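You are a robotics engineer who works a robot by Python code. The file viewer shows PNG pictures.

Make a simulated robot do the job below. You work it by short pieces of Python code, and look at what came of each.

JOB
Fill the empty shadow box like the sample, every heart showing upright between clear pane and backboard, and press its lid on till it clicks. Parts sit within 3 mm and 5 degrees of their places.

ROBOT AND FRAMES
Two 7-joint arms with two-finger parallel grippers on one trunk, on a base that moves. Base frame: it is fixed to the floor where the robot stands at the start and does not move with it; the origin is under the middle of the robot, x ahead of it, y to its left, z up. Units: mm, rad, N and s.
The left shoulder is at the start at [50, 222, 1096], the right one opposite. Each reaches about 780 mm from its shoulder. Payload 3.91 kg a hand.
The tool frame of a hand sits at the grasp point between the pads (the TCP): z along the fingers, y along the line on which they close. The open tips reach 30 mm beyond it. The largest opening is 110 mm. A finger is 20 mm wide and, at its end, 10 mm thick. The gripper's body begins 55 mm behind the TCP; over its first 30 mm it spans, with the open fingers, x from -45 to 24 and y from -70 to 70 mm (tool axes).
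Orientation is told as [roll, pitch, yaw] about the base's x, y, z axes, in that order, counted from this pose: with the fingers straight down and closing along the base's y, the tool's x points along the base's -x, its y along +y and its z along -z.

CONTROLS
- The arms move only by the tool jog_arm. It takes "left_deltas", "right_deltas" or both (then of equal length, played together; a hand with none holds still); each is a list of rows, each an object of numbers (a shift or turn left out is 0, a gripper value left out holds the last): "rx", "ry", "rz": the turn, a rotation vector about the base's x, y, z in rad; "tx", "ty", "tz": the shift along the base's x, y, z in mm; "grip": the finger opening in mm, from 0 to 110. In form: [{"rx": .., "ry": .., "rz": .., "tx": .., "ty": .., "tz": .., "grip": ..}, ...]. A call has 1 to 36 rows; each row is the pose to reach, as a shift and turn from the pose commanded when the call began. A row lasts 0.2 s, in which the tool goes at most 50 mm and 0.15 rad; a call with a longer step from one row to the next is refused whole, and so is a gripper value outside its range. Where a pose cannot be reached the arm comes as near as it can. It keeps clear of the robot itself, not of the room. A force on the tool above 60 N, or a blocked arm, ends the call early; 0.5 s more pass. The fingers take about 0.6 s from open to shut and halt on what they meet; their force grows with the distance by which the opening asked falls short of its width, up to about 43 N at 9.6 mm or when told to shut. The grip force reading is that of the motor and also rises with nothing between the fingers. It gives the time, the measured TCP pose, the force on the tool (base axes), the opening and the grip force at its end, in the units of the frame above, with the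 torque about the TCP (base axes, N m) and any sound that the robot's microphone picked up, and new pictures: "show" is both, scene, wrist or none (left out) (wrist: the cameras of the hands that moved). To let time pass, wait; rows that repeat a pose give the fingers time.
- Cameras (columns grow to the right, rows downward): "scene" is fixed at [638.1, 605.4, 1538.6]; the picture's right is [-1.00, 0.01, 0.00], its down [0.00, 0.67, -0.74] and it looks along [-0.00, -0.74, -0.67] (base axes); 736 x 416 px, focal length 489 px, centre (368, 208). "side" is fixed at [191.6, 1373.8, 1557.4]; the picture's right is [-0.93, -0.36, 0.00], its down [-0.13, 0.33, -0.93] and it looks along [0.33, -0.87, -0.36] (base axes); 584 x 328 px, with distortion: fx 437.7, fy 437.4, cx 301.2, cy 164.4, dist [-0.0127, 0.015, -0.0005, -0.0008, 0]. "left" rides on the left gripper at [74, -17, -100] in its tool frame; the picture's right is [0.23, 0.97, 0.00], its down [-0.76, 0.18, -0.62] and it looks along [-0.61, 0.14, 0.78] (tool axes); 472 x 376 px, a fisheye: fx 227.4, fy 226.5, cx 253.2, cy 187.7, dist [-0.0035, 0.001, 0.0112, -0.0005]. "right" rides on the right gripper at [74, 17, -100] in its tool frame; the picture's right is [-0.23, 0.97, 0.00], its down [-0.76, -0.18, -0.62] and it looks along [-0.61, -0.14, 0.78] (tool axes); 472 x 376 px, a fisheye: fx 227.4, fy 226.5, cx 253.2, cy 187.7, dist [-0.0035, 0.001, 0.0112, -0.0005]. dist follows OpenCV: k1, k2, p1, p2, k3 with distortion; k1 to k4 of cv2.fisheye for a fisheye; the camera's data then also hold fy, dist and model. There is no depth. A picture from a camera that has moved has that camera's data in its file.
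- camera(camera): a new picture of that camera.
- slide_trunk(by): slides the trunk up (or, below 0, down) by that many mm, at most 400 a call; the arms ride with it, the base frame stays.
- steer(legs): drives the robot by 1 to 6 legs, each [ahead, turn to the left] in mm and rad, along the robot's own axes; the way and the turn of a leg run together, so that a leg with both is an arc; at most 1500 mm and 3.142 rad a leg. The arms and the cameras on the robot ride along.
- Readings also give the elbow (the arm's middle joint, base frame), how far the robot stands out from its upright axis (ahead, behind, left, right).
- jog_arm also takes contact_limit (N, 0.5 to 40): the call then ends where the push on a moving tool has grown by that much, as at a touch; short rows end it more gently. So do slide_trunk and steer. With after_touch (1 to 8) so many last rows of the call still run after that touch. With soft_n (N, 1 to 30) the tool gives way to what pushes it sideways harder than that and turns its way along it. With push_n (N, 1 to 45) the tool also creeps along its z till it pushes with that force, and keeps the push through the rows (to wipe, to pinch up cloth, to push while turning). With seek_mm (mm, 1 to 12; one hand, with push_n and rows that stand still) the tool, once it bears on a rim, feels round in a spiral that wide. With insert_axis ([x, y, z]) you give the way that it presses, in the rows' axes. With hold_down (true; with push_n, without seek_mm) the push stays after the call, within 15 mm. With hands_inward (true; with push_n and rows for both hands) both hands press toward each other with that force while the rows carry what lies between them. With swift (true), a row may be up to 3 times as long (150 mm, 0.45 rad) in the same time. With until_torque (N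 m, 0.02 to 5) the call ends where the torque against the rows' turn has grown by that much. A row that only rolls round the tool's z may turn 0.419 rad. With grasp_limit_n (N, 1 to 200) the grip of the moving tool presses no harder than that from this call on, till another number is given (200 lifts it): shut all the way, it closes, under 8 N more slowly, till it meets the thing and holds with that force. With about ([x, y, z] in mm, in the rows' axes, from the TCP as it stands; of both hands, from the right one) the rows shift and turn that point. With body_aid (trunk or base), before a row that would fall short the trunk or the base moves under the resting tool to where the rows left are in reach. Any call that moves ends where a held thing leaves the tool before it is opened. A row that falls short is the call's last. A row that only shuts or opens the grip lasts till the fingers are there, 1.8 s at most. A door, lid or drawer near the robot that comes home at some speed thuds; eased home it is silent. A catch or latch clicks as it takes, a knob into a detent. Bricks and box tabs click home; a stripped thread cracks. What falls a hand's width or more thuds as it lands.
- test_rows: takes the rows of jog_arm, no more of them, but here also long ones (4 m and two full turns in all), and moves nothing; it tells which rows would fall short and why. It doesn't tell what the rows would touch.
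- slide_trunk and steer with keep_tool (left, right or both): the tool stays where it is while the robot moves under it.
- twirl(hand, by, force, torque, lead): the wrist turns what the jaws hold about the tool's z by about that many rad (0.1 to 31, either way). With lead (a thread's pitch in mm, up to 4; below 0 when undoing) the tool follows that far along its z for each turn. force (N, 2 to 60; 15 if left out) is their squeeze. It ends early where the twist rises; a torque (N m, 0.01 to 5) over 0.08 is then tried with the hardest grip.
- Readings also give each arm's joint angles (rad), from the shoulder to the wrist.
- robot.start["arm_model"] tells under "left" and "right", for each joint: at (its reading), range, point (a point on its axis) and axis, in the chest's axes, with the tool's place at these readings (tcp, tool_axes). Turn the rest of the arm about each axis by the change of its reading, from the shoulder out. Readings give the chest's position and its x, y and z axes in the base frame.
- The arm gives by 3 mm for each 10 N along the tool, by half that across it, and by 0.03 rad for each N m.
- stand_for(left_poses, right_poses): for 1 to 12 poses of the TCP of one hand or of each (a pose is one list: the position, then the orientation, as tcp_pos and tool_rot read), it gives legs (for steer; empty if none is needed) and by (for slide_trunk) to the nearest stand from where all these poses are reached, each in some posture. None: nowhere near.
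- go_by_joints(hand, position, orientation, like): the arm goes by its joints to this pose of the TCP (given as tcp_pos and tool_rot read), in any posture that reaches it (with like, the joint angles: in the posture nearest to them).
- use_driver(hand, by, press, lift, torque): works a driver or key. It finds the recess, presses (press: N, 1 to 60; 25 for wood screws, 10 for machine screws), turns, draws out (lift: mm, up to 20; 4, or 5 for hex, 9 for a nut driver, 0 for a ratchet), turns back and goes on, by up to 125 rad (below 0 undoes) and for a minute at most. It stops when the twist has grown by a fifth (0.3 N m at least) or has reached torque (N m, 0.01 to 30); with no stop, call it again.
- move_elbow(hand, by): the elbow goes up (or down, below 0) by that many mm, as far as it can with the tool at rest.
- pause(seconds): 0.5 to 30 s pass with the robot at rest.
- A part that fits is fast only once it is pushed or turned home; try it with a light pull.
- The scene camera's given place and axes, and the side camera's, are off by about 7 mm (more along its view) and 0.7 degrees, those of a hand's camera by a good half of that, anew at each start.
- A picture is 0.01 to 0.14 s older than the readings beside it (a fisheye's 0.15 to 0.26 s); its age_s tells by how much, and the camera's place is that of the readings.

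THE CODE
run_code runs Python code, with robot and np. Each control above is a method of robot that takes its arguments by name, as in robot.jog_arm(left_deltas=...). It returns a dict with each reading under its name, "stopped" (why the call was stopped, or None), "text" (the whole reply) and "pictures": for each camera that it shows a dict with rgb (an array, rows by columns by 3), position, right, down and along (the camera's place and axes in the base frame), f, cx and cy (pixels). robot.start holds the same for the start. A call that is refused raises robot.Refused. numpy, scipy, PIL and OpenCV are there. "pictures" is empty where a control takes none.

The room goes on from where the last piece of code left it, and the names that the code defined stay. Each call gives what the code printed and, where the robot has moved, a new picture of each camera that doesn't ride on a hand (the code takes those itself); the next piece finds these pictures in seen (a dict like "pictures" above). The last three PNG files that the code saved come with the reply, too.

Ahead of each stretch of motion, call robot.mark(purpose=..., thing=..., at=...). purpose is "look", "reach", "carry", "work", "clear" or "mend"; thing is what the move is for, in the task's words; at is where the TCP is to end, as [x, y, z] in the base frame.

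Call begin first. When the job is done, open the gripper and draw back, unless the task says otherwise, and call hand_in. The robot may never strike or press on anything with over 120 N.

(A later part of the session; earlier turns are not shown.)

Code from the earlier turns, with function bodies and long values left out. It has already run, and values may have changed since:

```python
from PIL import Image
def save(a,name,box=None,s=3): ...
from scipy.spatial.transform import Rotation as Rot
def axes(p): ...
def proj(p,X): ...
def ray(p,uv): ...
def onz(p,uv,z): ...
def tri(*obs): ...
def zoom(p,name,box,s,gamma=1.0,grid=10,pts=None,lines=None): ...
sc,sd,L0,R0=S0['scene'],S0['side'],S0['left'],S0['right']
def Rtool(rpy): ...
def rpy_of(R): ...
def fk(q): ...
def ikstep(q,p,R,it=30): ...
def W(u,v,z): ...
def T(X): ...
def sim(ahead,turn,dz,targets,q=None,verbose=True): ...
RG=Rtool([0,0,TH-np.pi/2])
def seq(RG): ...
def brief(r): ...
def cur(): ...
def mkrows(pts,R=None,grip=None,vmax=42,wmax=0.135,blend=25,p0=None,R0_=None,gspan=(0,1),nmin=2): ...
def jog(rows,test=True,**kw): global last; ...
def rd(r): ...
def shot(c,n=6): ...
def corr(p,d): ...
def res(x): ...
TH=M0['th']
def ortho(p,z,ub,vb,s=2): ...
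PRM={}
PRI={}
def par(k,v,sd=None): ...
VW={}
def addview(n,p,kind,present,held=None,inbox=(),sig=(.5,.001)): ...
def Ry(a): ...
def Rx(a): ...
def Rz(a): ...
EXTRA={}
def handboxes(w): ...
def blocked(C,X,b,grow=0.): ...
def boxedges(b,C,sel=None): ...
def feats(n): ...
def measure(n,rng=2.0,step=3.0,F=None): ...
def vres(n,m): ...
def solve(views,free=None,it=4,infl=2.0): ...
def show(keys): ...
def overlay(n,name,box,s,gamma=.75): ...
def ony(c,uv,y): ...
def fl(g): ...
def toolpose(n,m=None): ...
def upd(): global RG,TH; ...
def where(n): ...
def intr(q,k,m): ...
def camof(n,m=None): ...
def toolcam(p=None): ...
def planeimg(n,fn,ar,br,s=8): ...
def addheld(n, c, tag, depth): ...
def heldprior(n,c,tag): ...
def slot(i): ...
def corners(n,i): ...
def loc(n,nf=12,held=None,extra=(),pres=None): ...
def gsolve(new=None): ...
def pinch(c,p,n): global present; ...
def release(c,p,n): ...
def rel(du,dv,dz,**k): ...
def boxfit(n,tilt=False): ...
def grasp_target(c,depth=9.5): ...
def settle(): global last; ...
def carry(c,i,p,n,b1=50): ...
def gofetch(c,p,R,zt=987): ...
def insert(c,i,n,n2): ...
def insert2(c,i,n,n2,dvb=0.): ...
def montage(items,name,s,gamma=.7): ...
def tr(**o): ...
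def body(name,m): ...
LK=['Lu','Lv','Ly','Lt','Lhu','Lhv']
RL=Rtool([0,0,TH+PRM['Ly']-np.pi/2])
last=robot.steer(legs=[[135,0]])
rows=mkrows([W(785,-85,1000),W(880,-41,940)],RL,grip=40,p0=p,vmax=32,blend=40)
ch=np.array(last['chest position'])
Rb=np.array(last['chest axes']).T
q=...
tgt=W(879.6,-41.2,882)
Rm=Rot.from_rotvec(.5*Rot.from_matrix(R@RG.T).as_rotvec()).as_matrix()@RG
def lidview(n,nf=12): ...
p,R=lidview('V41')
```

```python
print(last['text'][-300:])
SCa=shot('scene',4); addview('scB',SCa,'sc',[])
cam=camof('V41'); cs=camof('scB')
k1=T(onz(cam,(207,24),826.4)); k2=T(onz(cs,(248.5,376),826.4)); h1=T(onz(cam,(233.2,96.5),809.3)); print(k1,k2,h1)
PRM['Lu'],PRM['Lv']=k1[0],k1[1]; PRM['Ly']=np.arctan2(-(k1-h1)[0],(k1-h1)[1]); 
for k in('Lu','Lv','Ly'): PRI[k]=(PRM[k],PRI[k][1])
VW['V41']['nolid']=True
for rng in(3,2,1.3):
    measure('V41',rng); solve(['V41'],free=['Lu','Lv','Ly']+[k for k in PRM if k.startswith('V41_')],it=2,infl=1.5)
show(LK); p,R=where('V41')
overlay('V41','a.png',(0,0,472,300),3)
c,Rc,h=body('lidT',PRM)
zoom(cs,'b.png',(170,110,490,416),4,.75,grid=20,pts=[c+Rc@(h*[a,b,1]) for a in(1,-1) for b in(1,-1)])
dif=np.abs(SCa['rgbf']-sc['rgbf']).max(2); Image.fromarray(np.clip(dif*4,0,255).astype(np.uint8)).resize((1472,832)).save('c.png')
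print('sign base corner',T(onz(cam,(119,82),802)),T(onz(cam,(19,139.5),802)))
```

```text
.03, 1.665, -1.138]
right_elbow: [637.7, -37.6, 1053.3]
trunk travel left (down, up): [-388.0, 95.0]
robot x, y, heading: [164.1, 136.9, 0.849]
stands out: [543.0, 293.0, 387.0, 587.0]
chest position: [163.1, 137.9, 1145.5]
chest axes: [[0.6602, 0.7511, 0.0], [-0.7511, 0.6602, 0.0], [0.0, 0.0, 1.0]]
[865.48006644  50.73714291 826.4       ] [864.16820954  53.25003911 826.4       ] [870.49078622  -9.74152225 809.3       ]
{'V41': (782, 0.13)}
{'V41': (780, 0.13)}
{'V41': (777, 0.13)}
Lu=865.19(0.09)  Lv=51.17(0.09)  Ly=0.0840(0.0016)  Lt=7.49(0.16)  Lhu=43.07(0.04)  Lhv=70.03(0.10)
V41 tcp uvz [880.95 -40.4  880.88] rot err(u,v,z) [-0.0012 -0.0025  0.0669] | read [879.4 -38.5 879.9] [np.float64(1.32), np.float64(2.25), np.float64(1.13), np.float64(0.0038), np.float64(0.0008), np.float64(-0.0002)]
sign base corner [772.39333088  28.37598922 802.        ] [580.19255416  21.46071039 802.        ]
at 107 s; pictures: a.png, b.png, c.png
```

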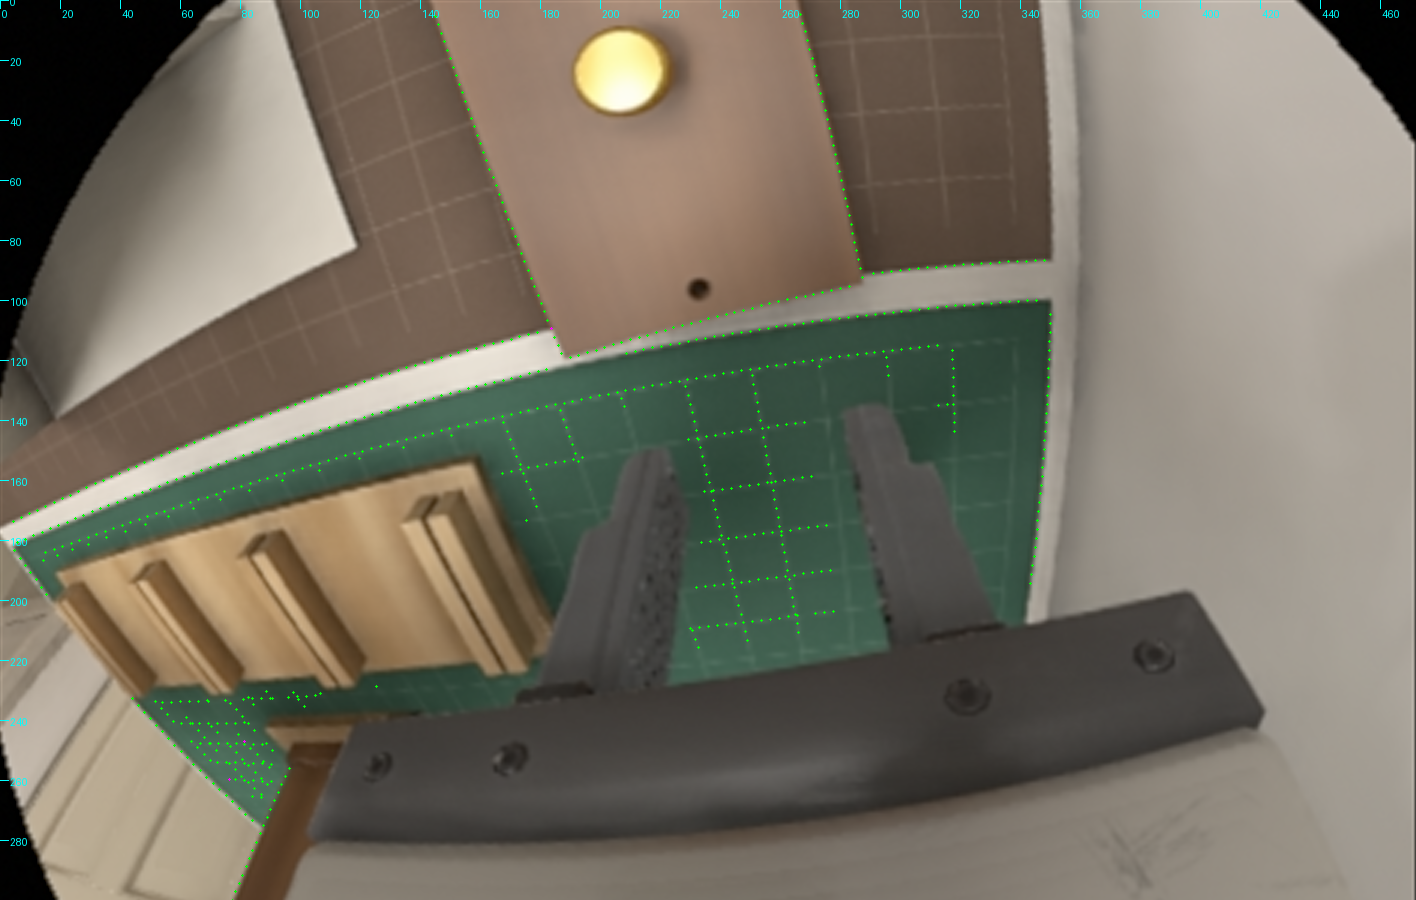

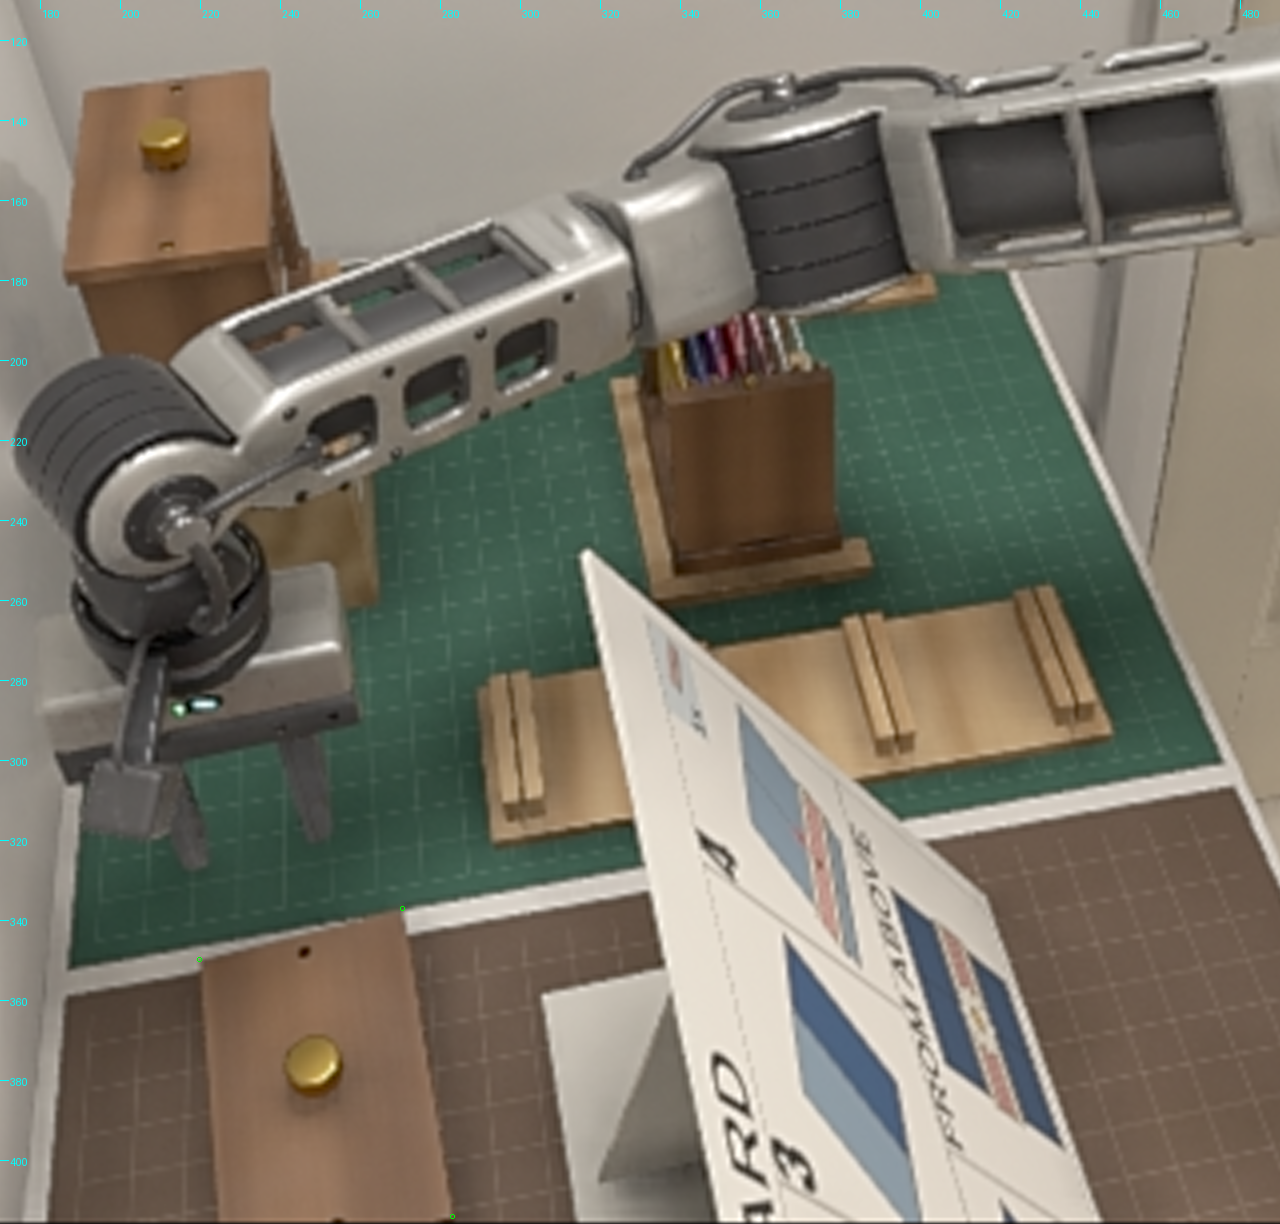

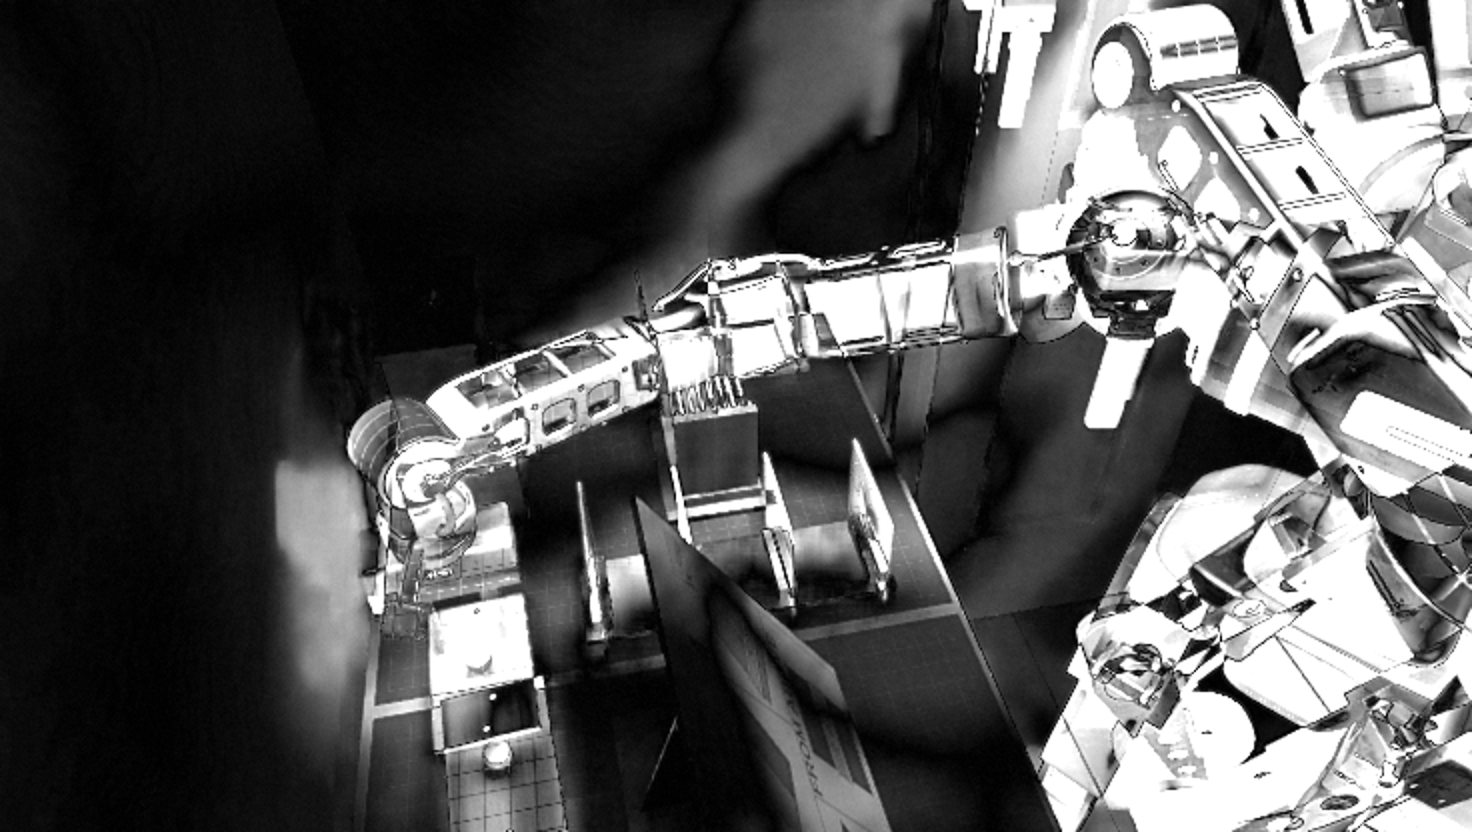

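```python
settle()
def lidfit(n):
    V=shot('right',12); addview(n,V,'he',[],sig=(1.5,.0025))
    VW[n]['nolid']=True; VW[n]['occ']=['lidT']
    VW[n]['more']=[lambda n_,C:[('lidT',A,B_,'e',.3) for A,B_ in boxedges(body('lidT',PRM),C,lambda ax,A,sil:ax!=2 and A[2]>0)]]
    fr=[k for k in PRM if k.startswith(n+'_')]
    for rng in(4.5,3,2,1.3):
        measure(n,rng); solve([n],free=fr+['Lu','Lv','Ly'],it=3,infl=1.5)
    show(['Lu','Lv','Ly']); return where(n)
p,R=lidfit('V42')
SCb=shot('scene',4); addview('scC',SCb,'sc',[]); cs=camof('scC'); c,Rc,h=body('lidT',PRM)
zoom(cs,'b.png',(170,190,340,416),5,.75,grid=20,pts=[c+Rc@(h*[a,b,1]) for a in(1,-1) for b in(1,-1)]+[c+[0,0,21]])
overlay('V42','a.png',(100,0,400,200),3)
SE=np.linspace([729,25.5,1065],[580,22,803],200)
def clear(q):
    pts=T((ch+fk(q)[2]@Rb.T)); out=[]
    for a,b in((pts[1],pts[3]),(pts[3],pts[5])):
        L=np.linspace(a,b,100); out.append(np.linalg.norm(L[:,None]-SE[None],axis=2).min())
    return np.round(out),pts[3].round(),pts[5].round()
ch=np.array(last['chest position']); Rb=np.array(last['chest axes']).T
for tilt in(0,.1,.17):
    q=np.array(last['right_joint angles']); Rr=Rot.from_rotvec(Rz(TH+PRM['Ly'])[:,0]*tilt).as_matrix()@Rtool([0,0,TH+PRM['Ly']-np.pi/2])
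    for pp in(W(PRM['Lu'],PRM['Lv']-20*tilt,875),W(PRM['Lu'],PRM['Lv']-20*tilt,842)):
        pl=Rb.T@(pp-ch); pc=fk(q)[0]
        for s_ in np.linspace(0,1,15)[1:]: q,e=ikstep(q,pc+(pl-pc)*s_,Rb.T@Rr)
        print(tilt,q.round(2),round(e,4),clear(q))
q=np.array(last['right_joint angles']); pts=ch+fk(q)[2]@Rb.T
zoom(cs,'c.png',(170,110,490,330),4,.75,grid=20,lines=[(pts[3]+o,pts[5]+o) for o in(np.zeros(3),W(-.42*40,.9*40,0),W(-.42*28,.9*28,-28),W(.42*28,-.9*28,28))])
```

```text
mean force [0.21, -0.07, -0.05] {}
{'V42': (792, 0.15)}
{'V42': (777, 0.14)}
{'V42': (761, 0.14)}
{'V42': (752, 0.13)}
Lu=865.47(0.09)  Lv=47.79(0.16)  Ly=0.0835(0.0018)
V42 tcp uvz [881.   -40.45 881.  ] rot err(u,v,z) [-0.0015 -0.0027  0.0668] | read [879.5 -38.6 879.9] [np.float64(1.37), np.float64(2.26), np.float64(1.14), np.float64(0.0035), np.float64(0.0008), np.float64(-0.0002)]
0 [ 0.91  0.88 -0.66  1.12 -2.1   1.7  -0.99] 0.0 (array([158.,  61.]), array([ 629., -116., 1037.]), array([ 865.,   48., 1065.]))
0 [ 0.87  0.86 -0.67  1.07 -2.11  1.63 -1.01] 0.0 (array([154.,  65.]), array([ 626., -113., 1026.]), array([ 865.,   48., 1032.]))
0.1 [ 0.87  0.92 -0.61  1.13 -2.01  1.65 -1.02] 0.0 (array([170.,  74.]), array([ 625., -128., 1035.]), array([ 867.,   27., 1064.]))
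0.1 [ 0.82  0.89 -0.62  1.08 -2.03  1.58 -1.04] 0.0 (array([166.,  79.]), array([ 621., -125., 1024.]), array([ 867.,   27., 1031.]))
0.17 [ 0.84  0.94 -0.57  1.13 -1.95  1.62 -1.04] 0.0 (array([178.,  84.]), array([ 622., -136., 1034.]), array([ 868.,   12., 1062.]))
0.17 [ 0.79  0.91 -0.58  1.08 -1.96  1.55 -1.07] 0.0 (array([174.,  88.]), array([ 618., -132., 1023.]), array([ 868.,   12., 1029.]))
at 108 s; pictures: scene, side, b.png, a.png, c.png
```

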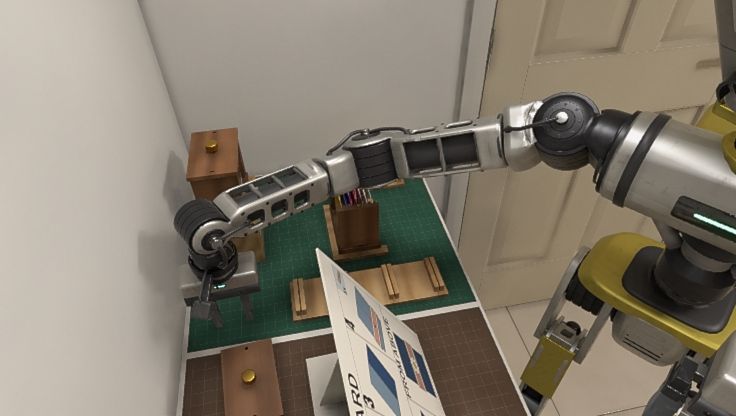

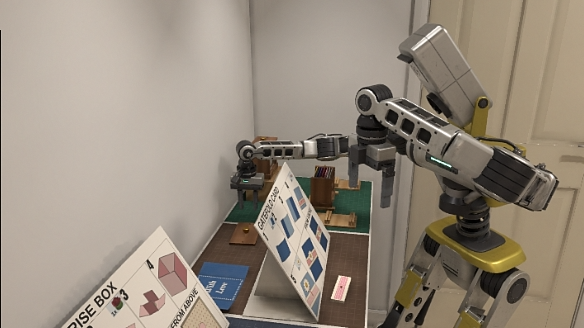

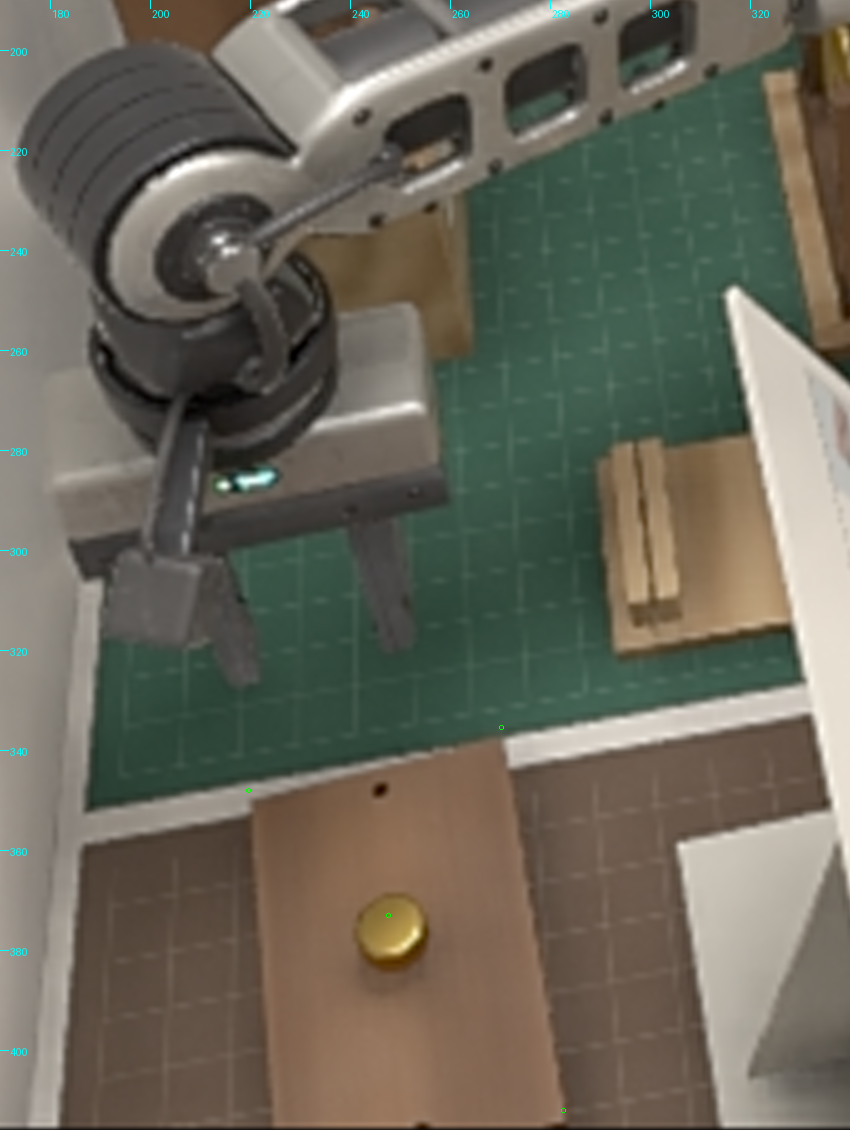

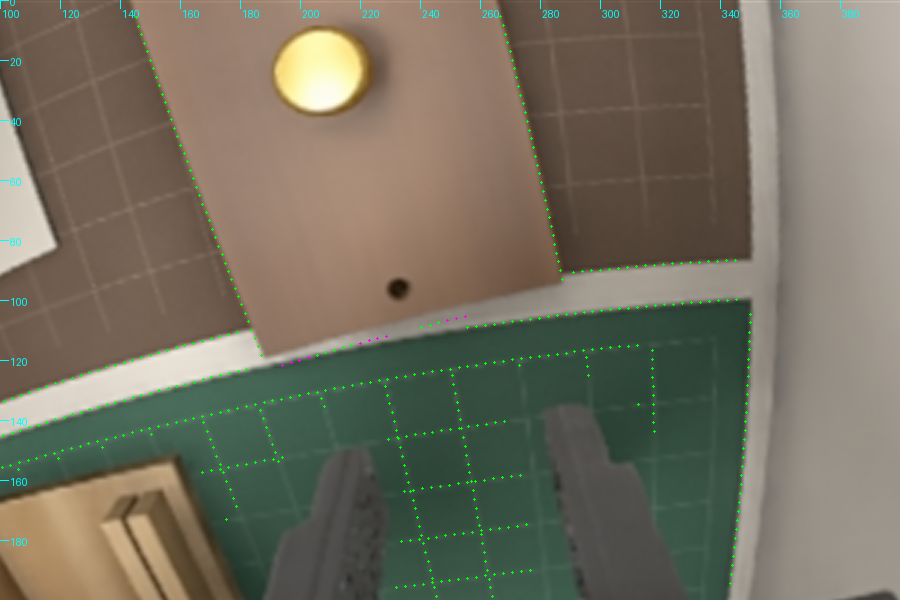

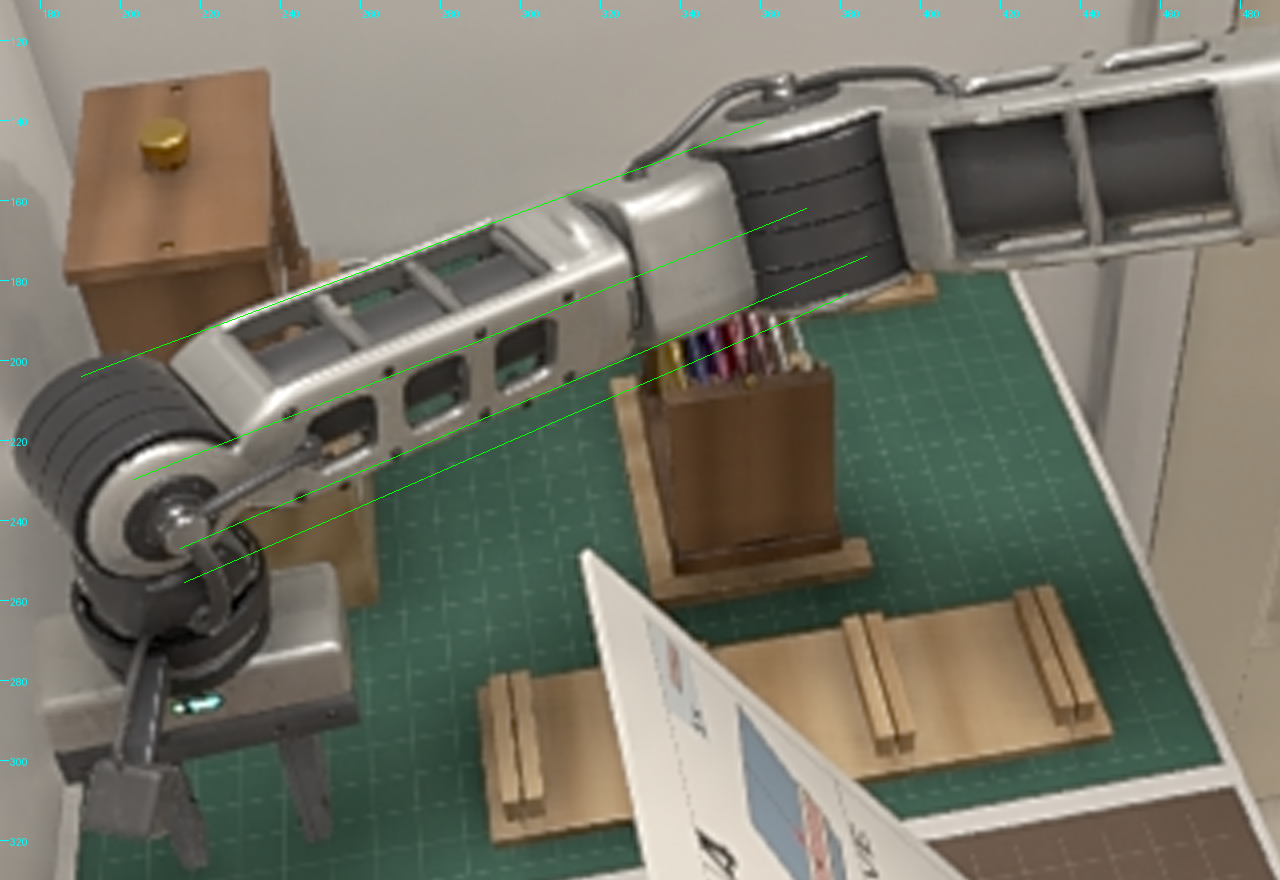

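```python
PRM['Lu'],PRM['Lv'],PRM['Ly']=865.2,51.2,.084
VW.pop('V42')
RL=Rtool([0,0,TH+PRM['Ly']-np.pi/2])
tgt=W(864.7,51.2,846)
robot.mark(purpose='reach',thing='lid',at=W(864.7,51.2,843).tolist())
Rm=Rtool([0,0,TH+.0655-np.pi/2])
jog(mkrows([W(864.7,51.2,874),tgt],RL,R0_=Rm,p0=p,vmax=18,blend=25)); settle()
def lidfit(n,rngs=(2,1.5,1.3)):
    V=shot('right',12); addview(n,V,'he',[],sig=(1.5,.0025))
    VW[n]['nolid']=True; VW[n]['occ']=['lidT']
    fr=[k for k in PRM if k.startswith(n+'_')]
    for rng in(3.5,2.5,1.5):
        measure(n,rng); solve([n],free=fr,it=3,infl=1.5)
    VW[n]['more']=[lambda n_,C:[('lidT',A,B_,'e',.3) for A,B_ in boxedges(body('lidT',PRM),C,lambda ax,A,sil:ax!=2 and A[2]>0)]]
    for rng in rngs:
        measure(n,rng); solve([n],free=fr+['Lu','Lv','Ly'],it=3,infl=1.5)
    show(['Lu','Lv','Ly']); return where(n)
p,R=lidfit('V43'); print(clear(np.array(last['right_joint angles'])))
overlay('V43','a.png',(0,0,472,300),3)
```

```text
{'stopped': None, 'time_s': 110.1, 'tcp_pos': [837.9, 217.6, 845.6], 'tool_rot': [0.003, -0.006, -1.294], 'ft_force': [-0.2, -0.1, 0.1], 'wrist_torque': [0.01, -0.04, -0.02], 'finger_gap': 39.3, 'gripper_force': 0.0, 'joint angles': [0.883, 0.857, -0.689, 1.084, -2.107, 1.634, -0.986]}
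 uvz [864.1  52.9 845.6] elbow [ 628. -111. 1025.] {"right joints allow a turn about the tool's z of": [4.189, -2.094]}
mean force [-0.12, -0.14, 0.18] {}
{'V43': (60, 0.19)}
{'V43': (62, 0.18)}
{'V43': (62, 0.18)}
{'V43': (167, 0.1)}
{'V43': (167, 0.1)}
{'V43': (167, 0.1)}
Lu=864.90(0.95)  Lv=51.10(0.30)  Ly=0.0867(0.0021)
V43 tcp uvz [864.13  51.55 846.98] rot err(u,v,z) [-0.005  -0.0035  0.0865] | read [864.1  52.9 845.8] [np.float64(0.38), np.float64(0.73), np.float64(-0.38), np.float64(0.0016), np.float64(0.0005), np.float64(0.0008)]
(array([153.,  61.]), array([ 627., -111., 1028.]), array([ 863.,   55., 1035.]))
at 111 s; pictures: scene, side, a.png
```

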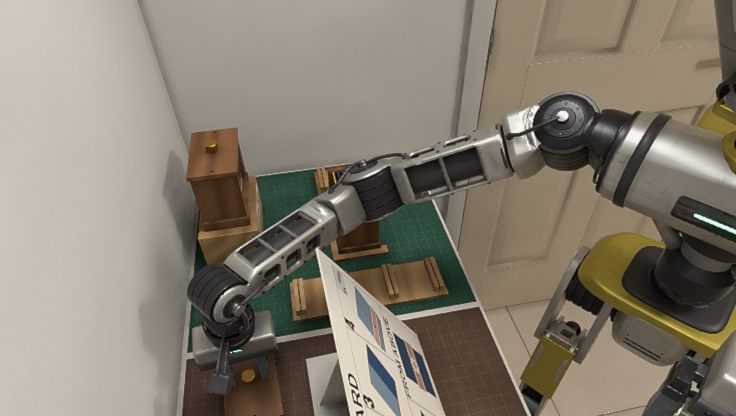

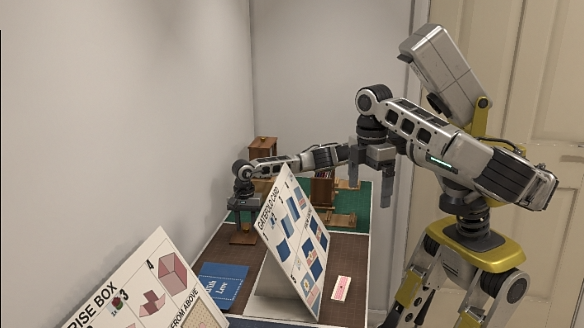

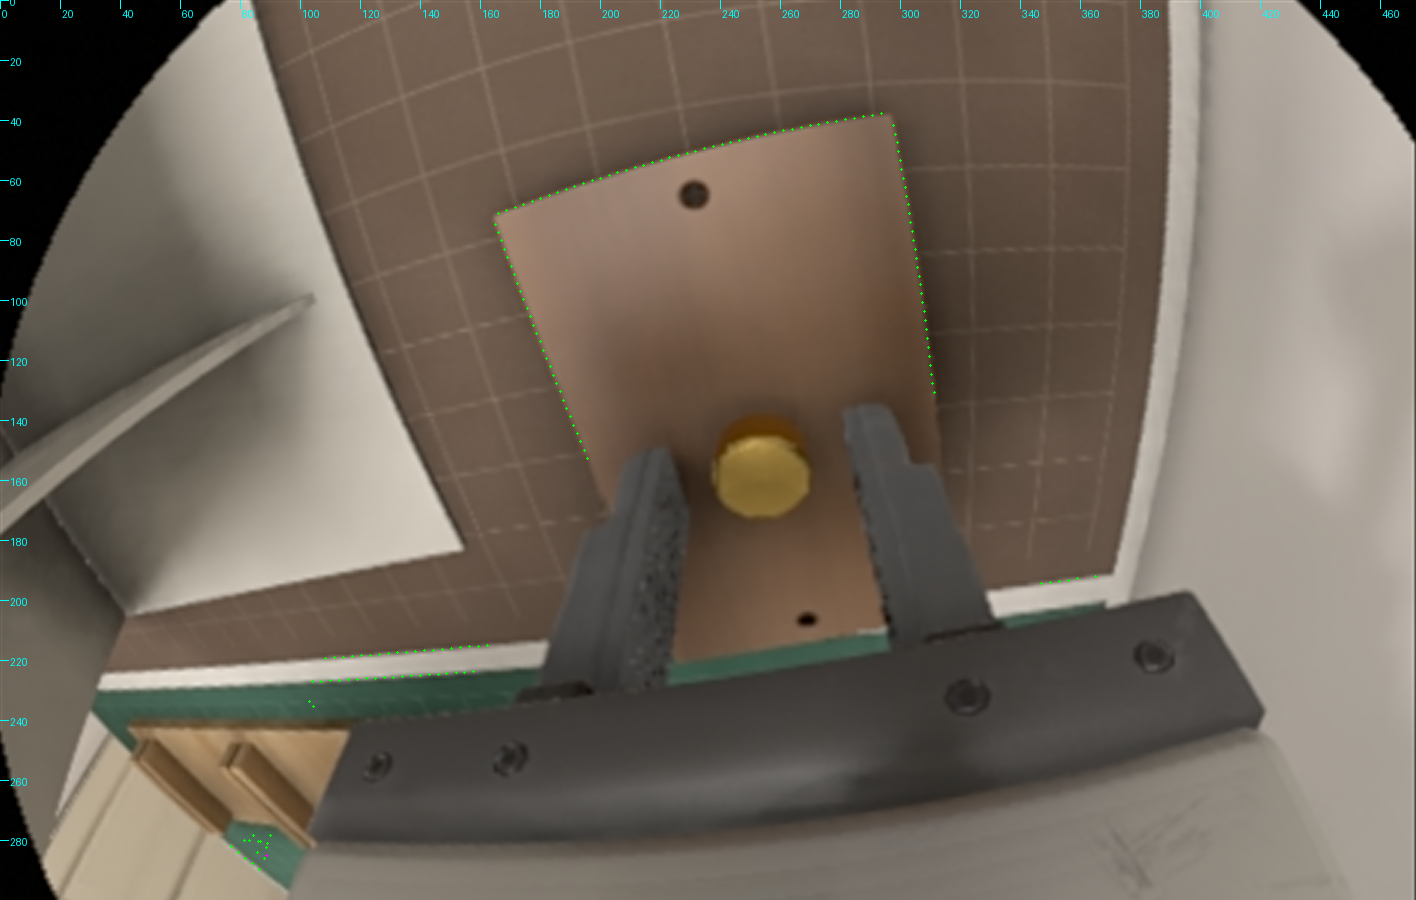

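```python
robot.mark(purpose='reach',thing='lid',at=(p+[0,0,-4.5]).tolist())
jog([rel(.2,-.3,-4.5,grip=31),rel(.2,-.3,-4.5,grip=0)],test=False,grasp_limit_n=200)
def heldlid(n,tag):
    def fn(m):
        p,R=toolpose(n,m)
        Rc=Rot.from_rotvec([m['hr_'+tag],m['hp_'+tag],m['hw_'+tag]]).as_matrix()@np.array([[0,1,0],[1,0,0],[0,0,-1.]])
        c0=np.array([m['hx_'+tag],m['hy_'+tag],m['hz_'+tag]])-Rc[:,2]*m['Lt']/2
        return p+R@c0,R@Rc,np.array([m['Lhu'],m['Lhv'],m['Lt']/2])
    nm='held'+n; EXTRA[nm]=fn; VW[n]['occ']=[nm]; VW[n]['nolid']=True
    VW[n]['more']=[lambda n_,C:[(nm,A,B_,'e',.3) for A,B_ in boxedges(fn(PRM),C,lambda ax,A,sil:ax!=2 and A[2]>0)]]
def lidloc(n,tag,prev=None,nf=16):
    if 'hx_'+tag not in PRM:
        for k,v,sd_ in(('hx_',0,2),('hy_',.5,1),('hz_',33,3),('hr_',0,.02),('hp_',0,.03),('hw_',0,.03)): par(k+tag,PRM[k+prev] if prev else v,sd_)
    V=shot('right',nf); addview(n,V,'he',[],sig=(1.5,.0025)); heldlid(n,tag)
    fr=[k for k in PRM if k.startswith(n+'_') or k.endswith('_'+tag)]
    for rng in(3,2,1.3):
        measure(n,rng); solve([n],free=fr,it=3,infl=1.5)
    show([k for k in PRM if k.endswith('_'+tag)]); return where(n)
p,R=lidloc('V44','lidA')
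overlay('V44','a.png',(100,0,400,260),4)
```

```text
{'stopped': None, 'time_s': 111.2, 'tcp_pos': [838.2, 217.6, 844.3], 'tool_rot': [0.004, -0.004, -1.293], 'ft_force': [-0.2, -1.2, 5.7], 'wrist_torque': [-0.01, 0.07, 0.0], 'finger_gap': 20.2, 'gripper_force': 42.9, 'joint angles': [0.881, 0.855, -0.691, 1.077, -2.107, 1.627, -0.99]}
 uvz [864.4  52.8 844.3] elbow [ 625. -110. 1031.] {"right joints allow a turn about the tool's z of": [4.189, -1.92]}
{'V44': (199, 0.09)}
{'V44': (201, 0.09)}
{'V44': (201, 0.09)}
hx_lidA=-0.05(0.05)  hy_lidA=0.50(0.20)  hz_lidA=35.77(0.37)  hr_lidA=0.0013(0.0185)  hp_lidA=-0.0033(0.0059)  hw_lidA=0.0007(0.0012)
V44 tcp uvz [864.2   50.93 844.79] rot err(u,v,z) [-0.0037 -0.003   0.0852] | read [864.4  52.8 844.3] [np.float64(0.24), np.float64(0.67), np.float64(-0.17), np.float64(-0.0003), np.float64(0.0005), np.float64(-0.0014)]
at 111 s; pictures: scene, side, a.png
```

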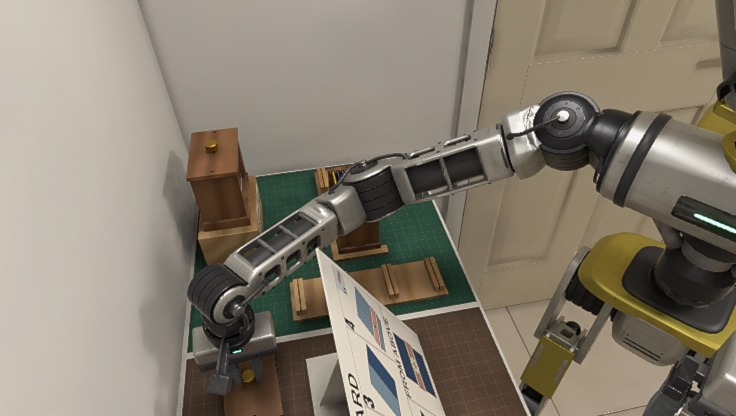

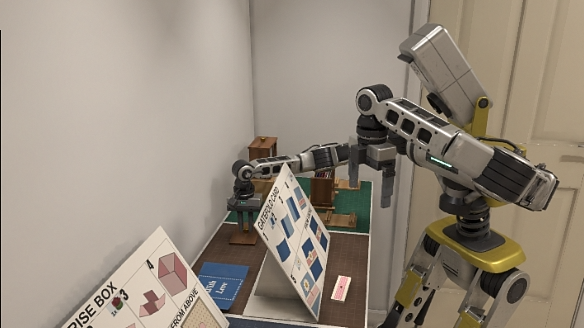

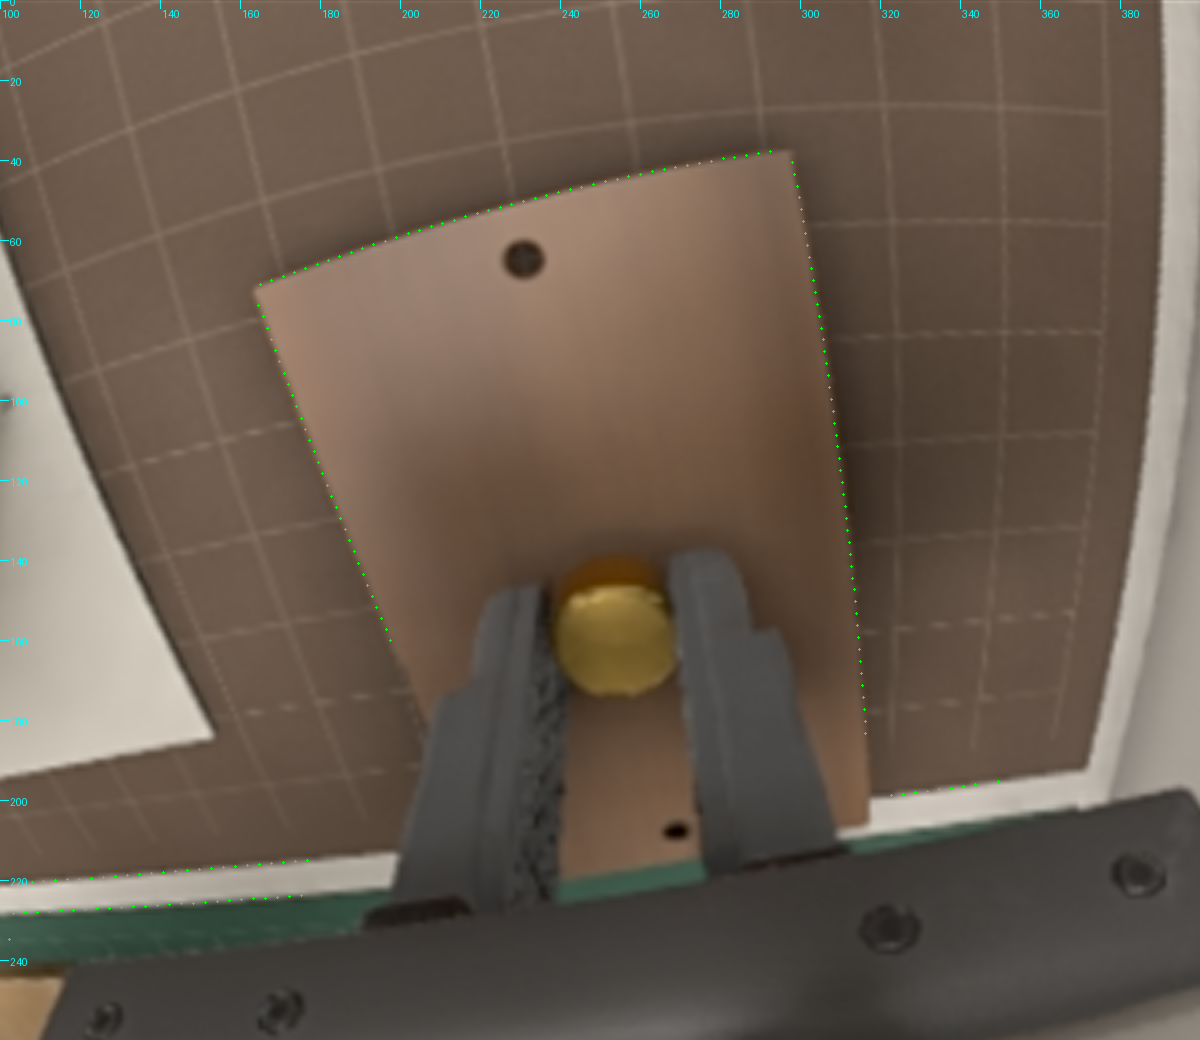

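```python
pu=T(p); pc=p-[0,0,2.0]
tgt=W(PRM['bu_']-.5,PRM['bv_'],981)
robot.mark(purpose='carry',thing='lid',at=tgt.tolist())
Rm=Rtool([0,0,TH+.084-np.pi/2])
rows=mkrows([W(pu[0],pu[1],890),W(790,-88,985),W(PRM['bu_']-.5,PRM['bv_'],1012),tgt],RG,R0_=Rm,p0=pc,vmax=28,blend=[30,50,30])
jog(rows); assert last['stopped'] is None; settle()
p,R=lidloc('V45','lidB','lidA')
def holes(n):
    c,Rc,h=body('held'+n,PRM)
    o=np.array([T(c+Rc@[0,s_*61,-h[2]])-[PRM['bu_'],PRM['bv_']+s_*61,PRM['bz']] for s_ in(1,-1)])
    print('holes rel. pin feet',o.round(2).tolist(),'lid rot',T(Rot.from_matrix(Rc@Rz(TH).T).as_rotvec()).round(4)); return o
holes('V45')
overlay('V45','a.png',(0,0,472,300),3)
zoom(camof('V45'),'b.png',(205,35,260,90),14,.7,pts=[W(PRM['bu_'],PRM['bv_']+61,z) for z in(924,931)])
SC=shot('scene',2); zoom(SC,'c.png',(305,130,405,260),6,.7)
```

```text
{'stopped': None, 'time_s': 115.4, 'tcp_pos': [678.3, -126.8, 980.6], 'tool_rot': [0.001, -0.007, -1.371], 'ft_force': [-1.4, 0.0, -1.9], 'wrist_torque': [0.01, 0.01, -0.03], 'finger_gap': 20.2, 'gripper_force': 43.0, 'joint angles': [0.826, 2.375, -1.292, 1.997, -1.189, 1.127, -1.309]}
 uvz [ 641.4 -254.5  980.6] elbow [ 380. -306. 1286.] {"right joints allow a turn about the tool's z of": [4.712, -1.745]}
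mean force [0.03, 0.3, -1.17] {}
{'V45': (1406, 0.11)}
{'V45': (1411, 0.11)}
{'V45': (1411, 0.11)}
hx_lidB=-0.10(0.05)  hy_lidB=0.31(0.21)  hz_lidB=35.21(0.39)  hr_lidB=-0.0007(0.0189)  hp_lidB=-0.0086(0.0057)  hw_lidB=0.0007(0.0012)
V45 tcp uvz [ 641.61 -254.2   980.37] rot err(u,v,z) [-0.0035 -0.0003  0.0067] | read [ 641.4 -254.7  980.9] [np.float64(-0.16), np.float64(0.61), np.float64(-0.56), np.float64(0.0), np.float64(-0.0007), np.float64(0.0005)]
holes rel. pin feet [[0.35, 0.64, 12.93], [1.08, 0.66, 14.41]] lid rot [-0.0121 -0.0011  0.006 ]
at 116 s; pictures: scene, side, a.png, b.png, c.png
```

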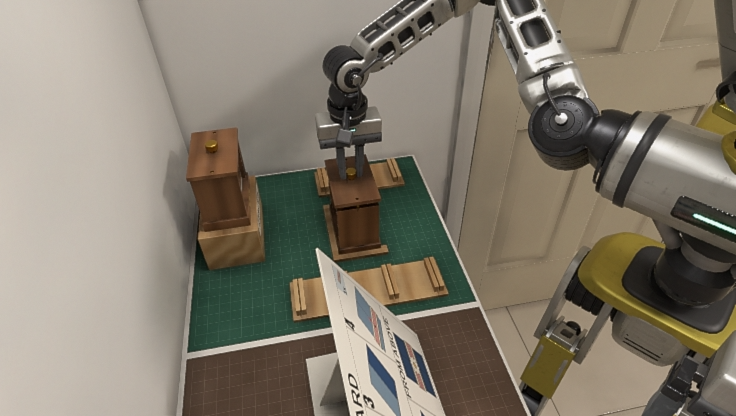

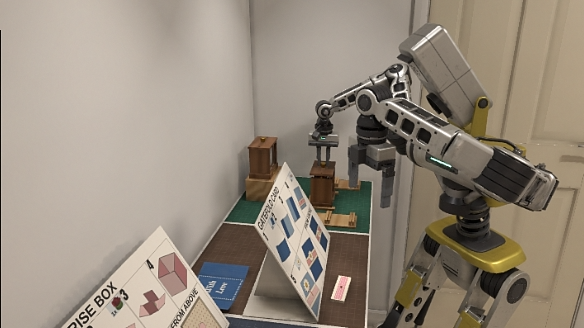

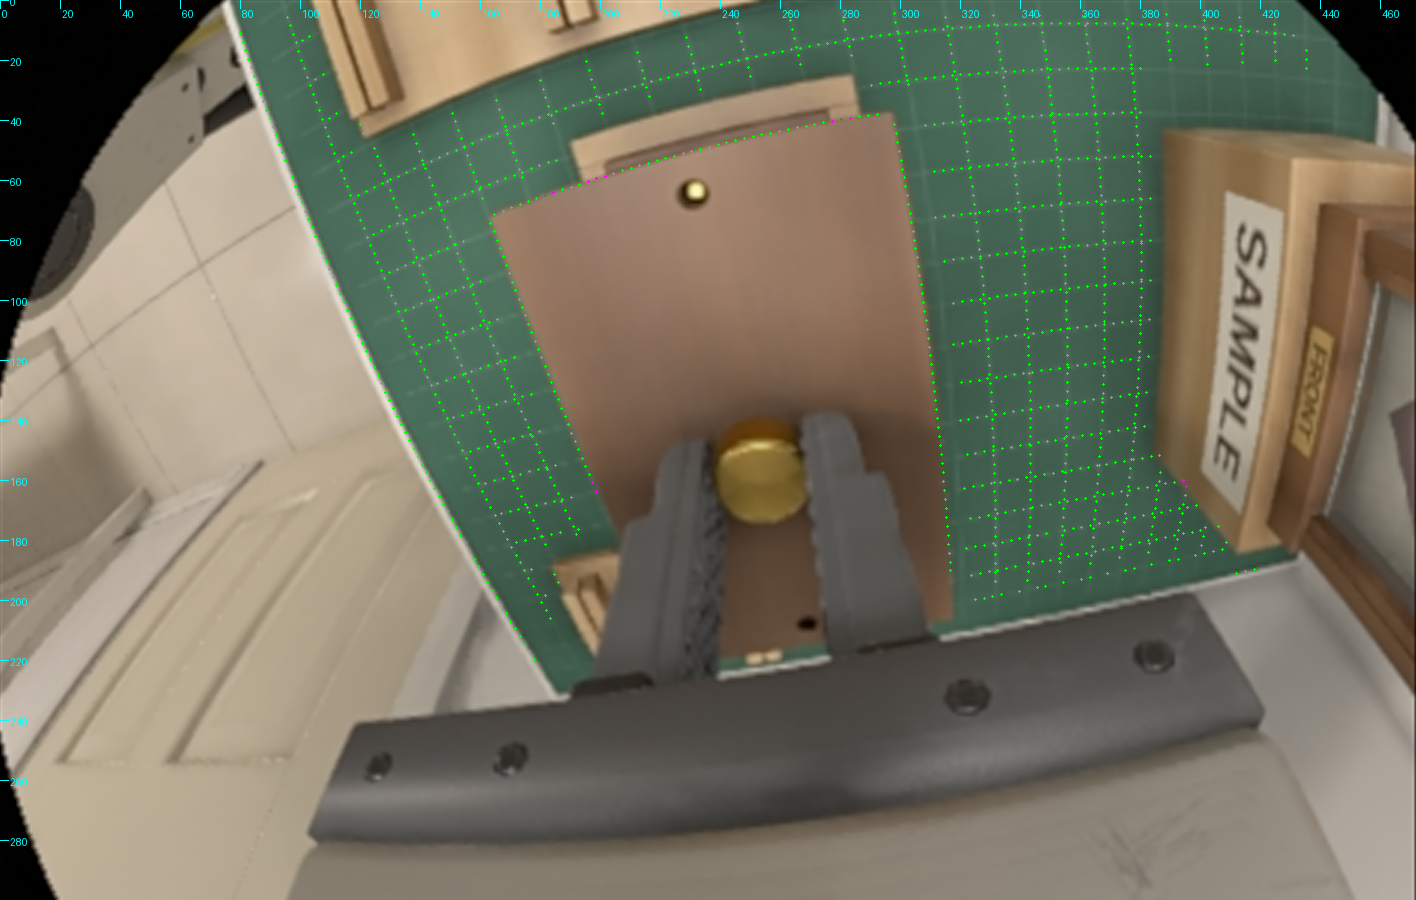

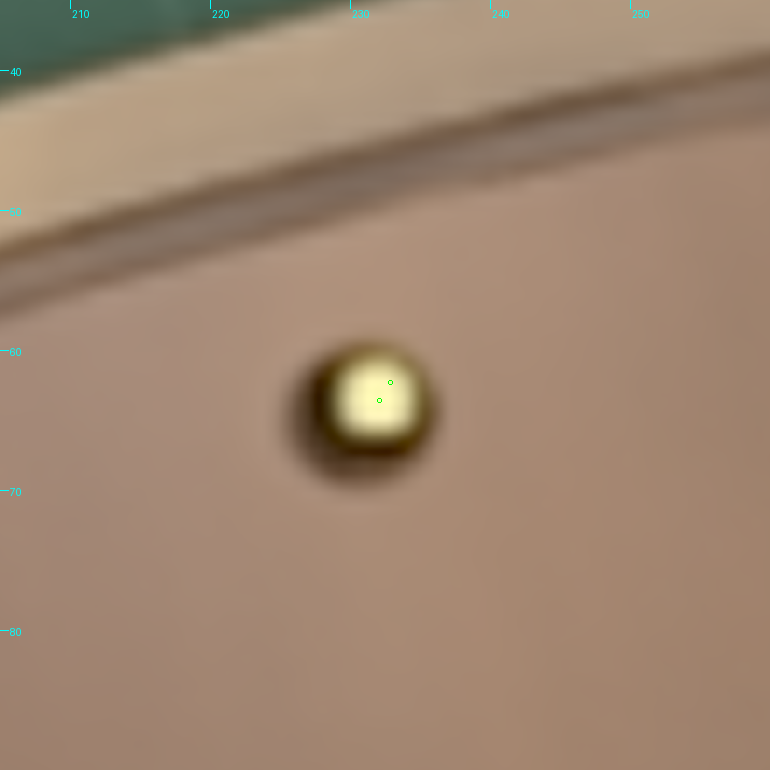

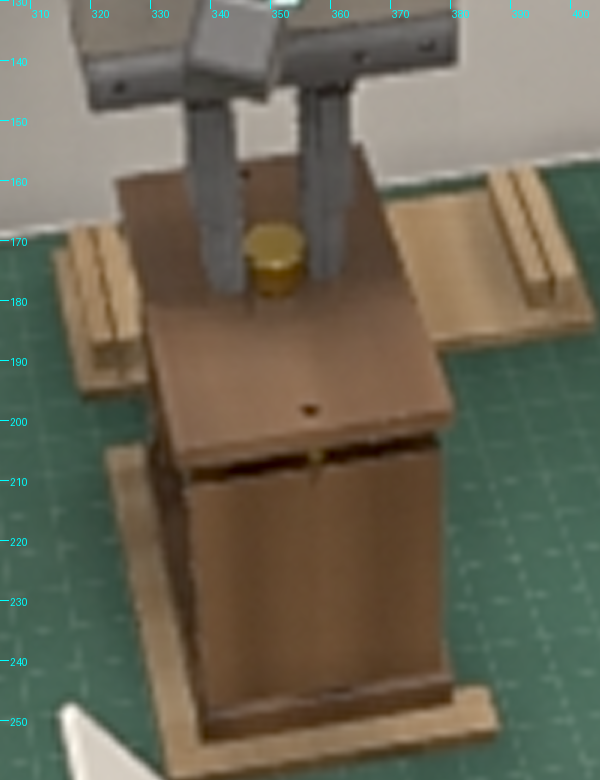

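```python
def rrel(du,dv,dz,ru=0,rv=0,rz=0,**k):
    r_=W(ru,rv,rz); return dict(rel(du,dv,dz,**k),rx=float(r_[0]),ry=float(r_[1]),rz=float(r_[2]))
robot.mark(purpose='carry',thing='lid',at=(p+W(-.6,-.6,-13.5)).tolist())
jog([rrel(-.6,-.6,-2,.004,0,-.004),rrel(-.6,-.6,-4,.004,0,-.004)],contact_limit=4); settle()
p,R=lidloc('V46','lidC','lidB'); o=holes('V46')
zoom(camof('V46'),'b.png',(205,35,260,90),12,.7,pts=[W(PRM['bu_'],PRM['bv_']+61,z) for z in(924,931)])
```

```text
{'stopped': None, 'time_s': 116.7, 'tcp_pos': [677.2, -126.9, 974.0], 'tool_rot': [0.001, 0.002, -1.38], 'ft_force': [0.0, -0.2, -1.0], 'wrist_torque': [0.01, 0.01, 0.0], 'finger_gap': 20.2, 'gripper_force': 42.8, 'joint angles': [0.831, 2.37, -1.307, 1.993, -1.187, 1.115, -1.307]}
 uvz [ 640.3 -254.4  974. ] elbow [ 381. -306. 1282.] {"right joints allow a turn about the tool's z of": [4.887, -1.745]}
mean force [-0.01, 0.13, -0.96] {}
{'V46': (1402, 0.11)}
{'V46': (1392, 0.11)}
{'V46': (1391, 0.11)}
hx_lidC=-0.13(0.05)  hy_lidC=0.37(0.21)  hz_lidC=35.64(0.39)  hr_lidC=-0.0056(0.0189)  hp_lidC=-0.0088(0.0057)  hw_lidC=0.0002(0.0012)
V46 tcp uvz [ 641.47 -254.91  976.1 ] rot err(u,v,z) [ 0.0047 -0.0017 -0.0023] | read [ 640.4 -254.2  974.2] [np.float64(0.26), np.float64(0.89), np.float64(-0.53), np.float64(-0.0018), np.float64(-0.0001), np.float64(0.0013)]
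holes rel. pin feet [[0.89, 0.27, 8.71], [0.58, 0.27, 9.2]] lid rot [-0.004  -0.0072 -0.0025]
at 117 s; pictures: scene, side, b.png
```

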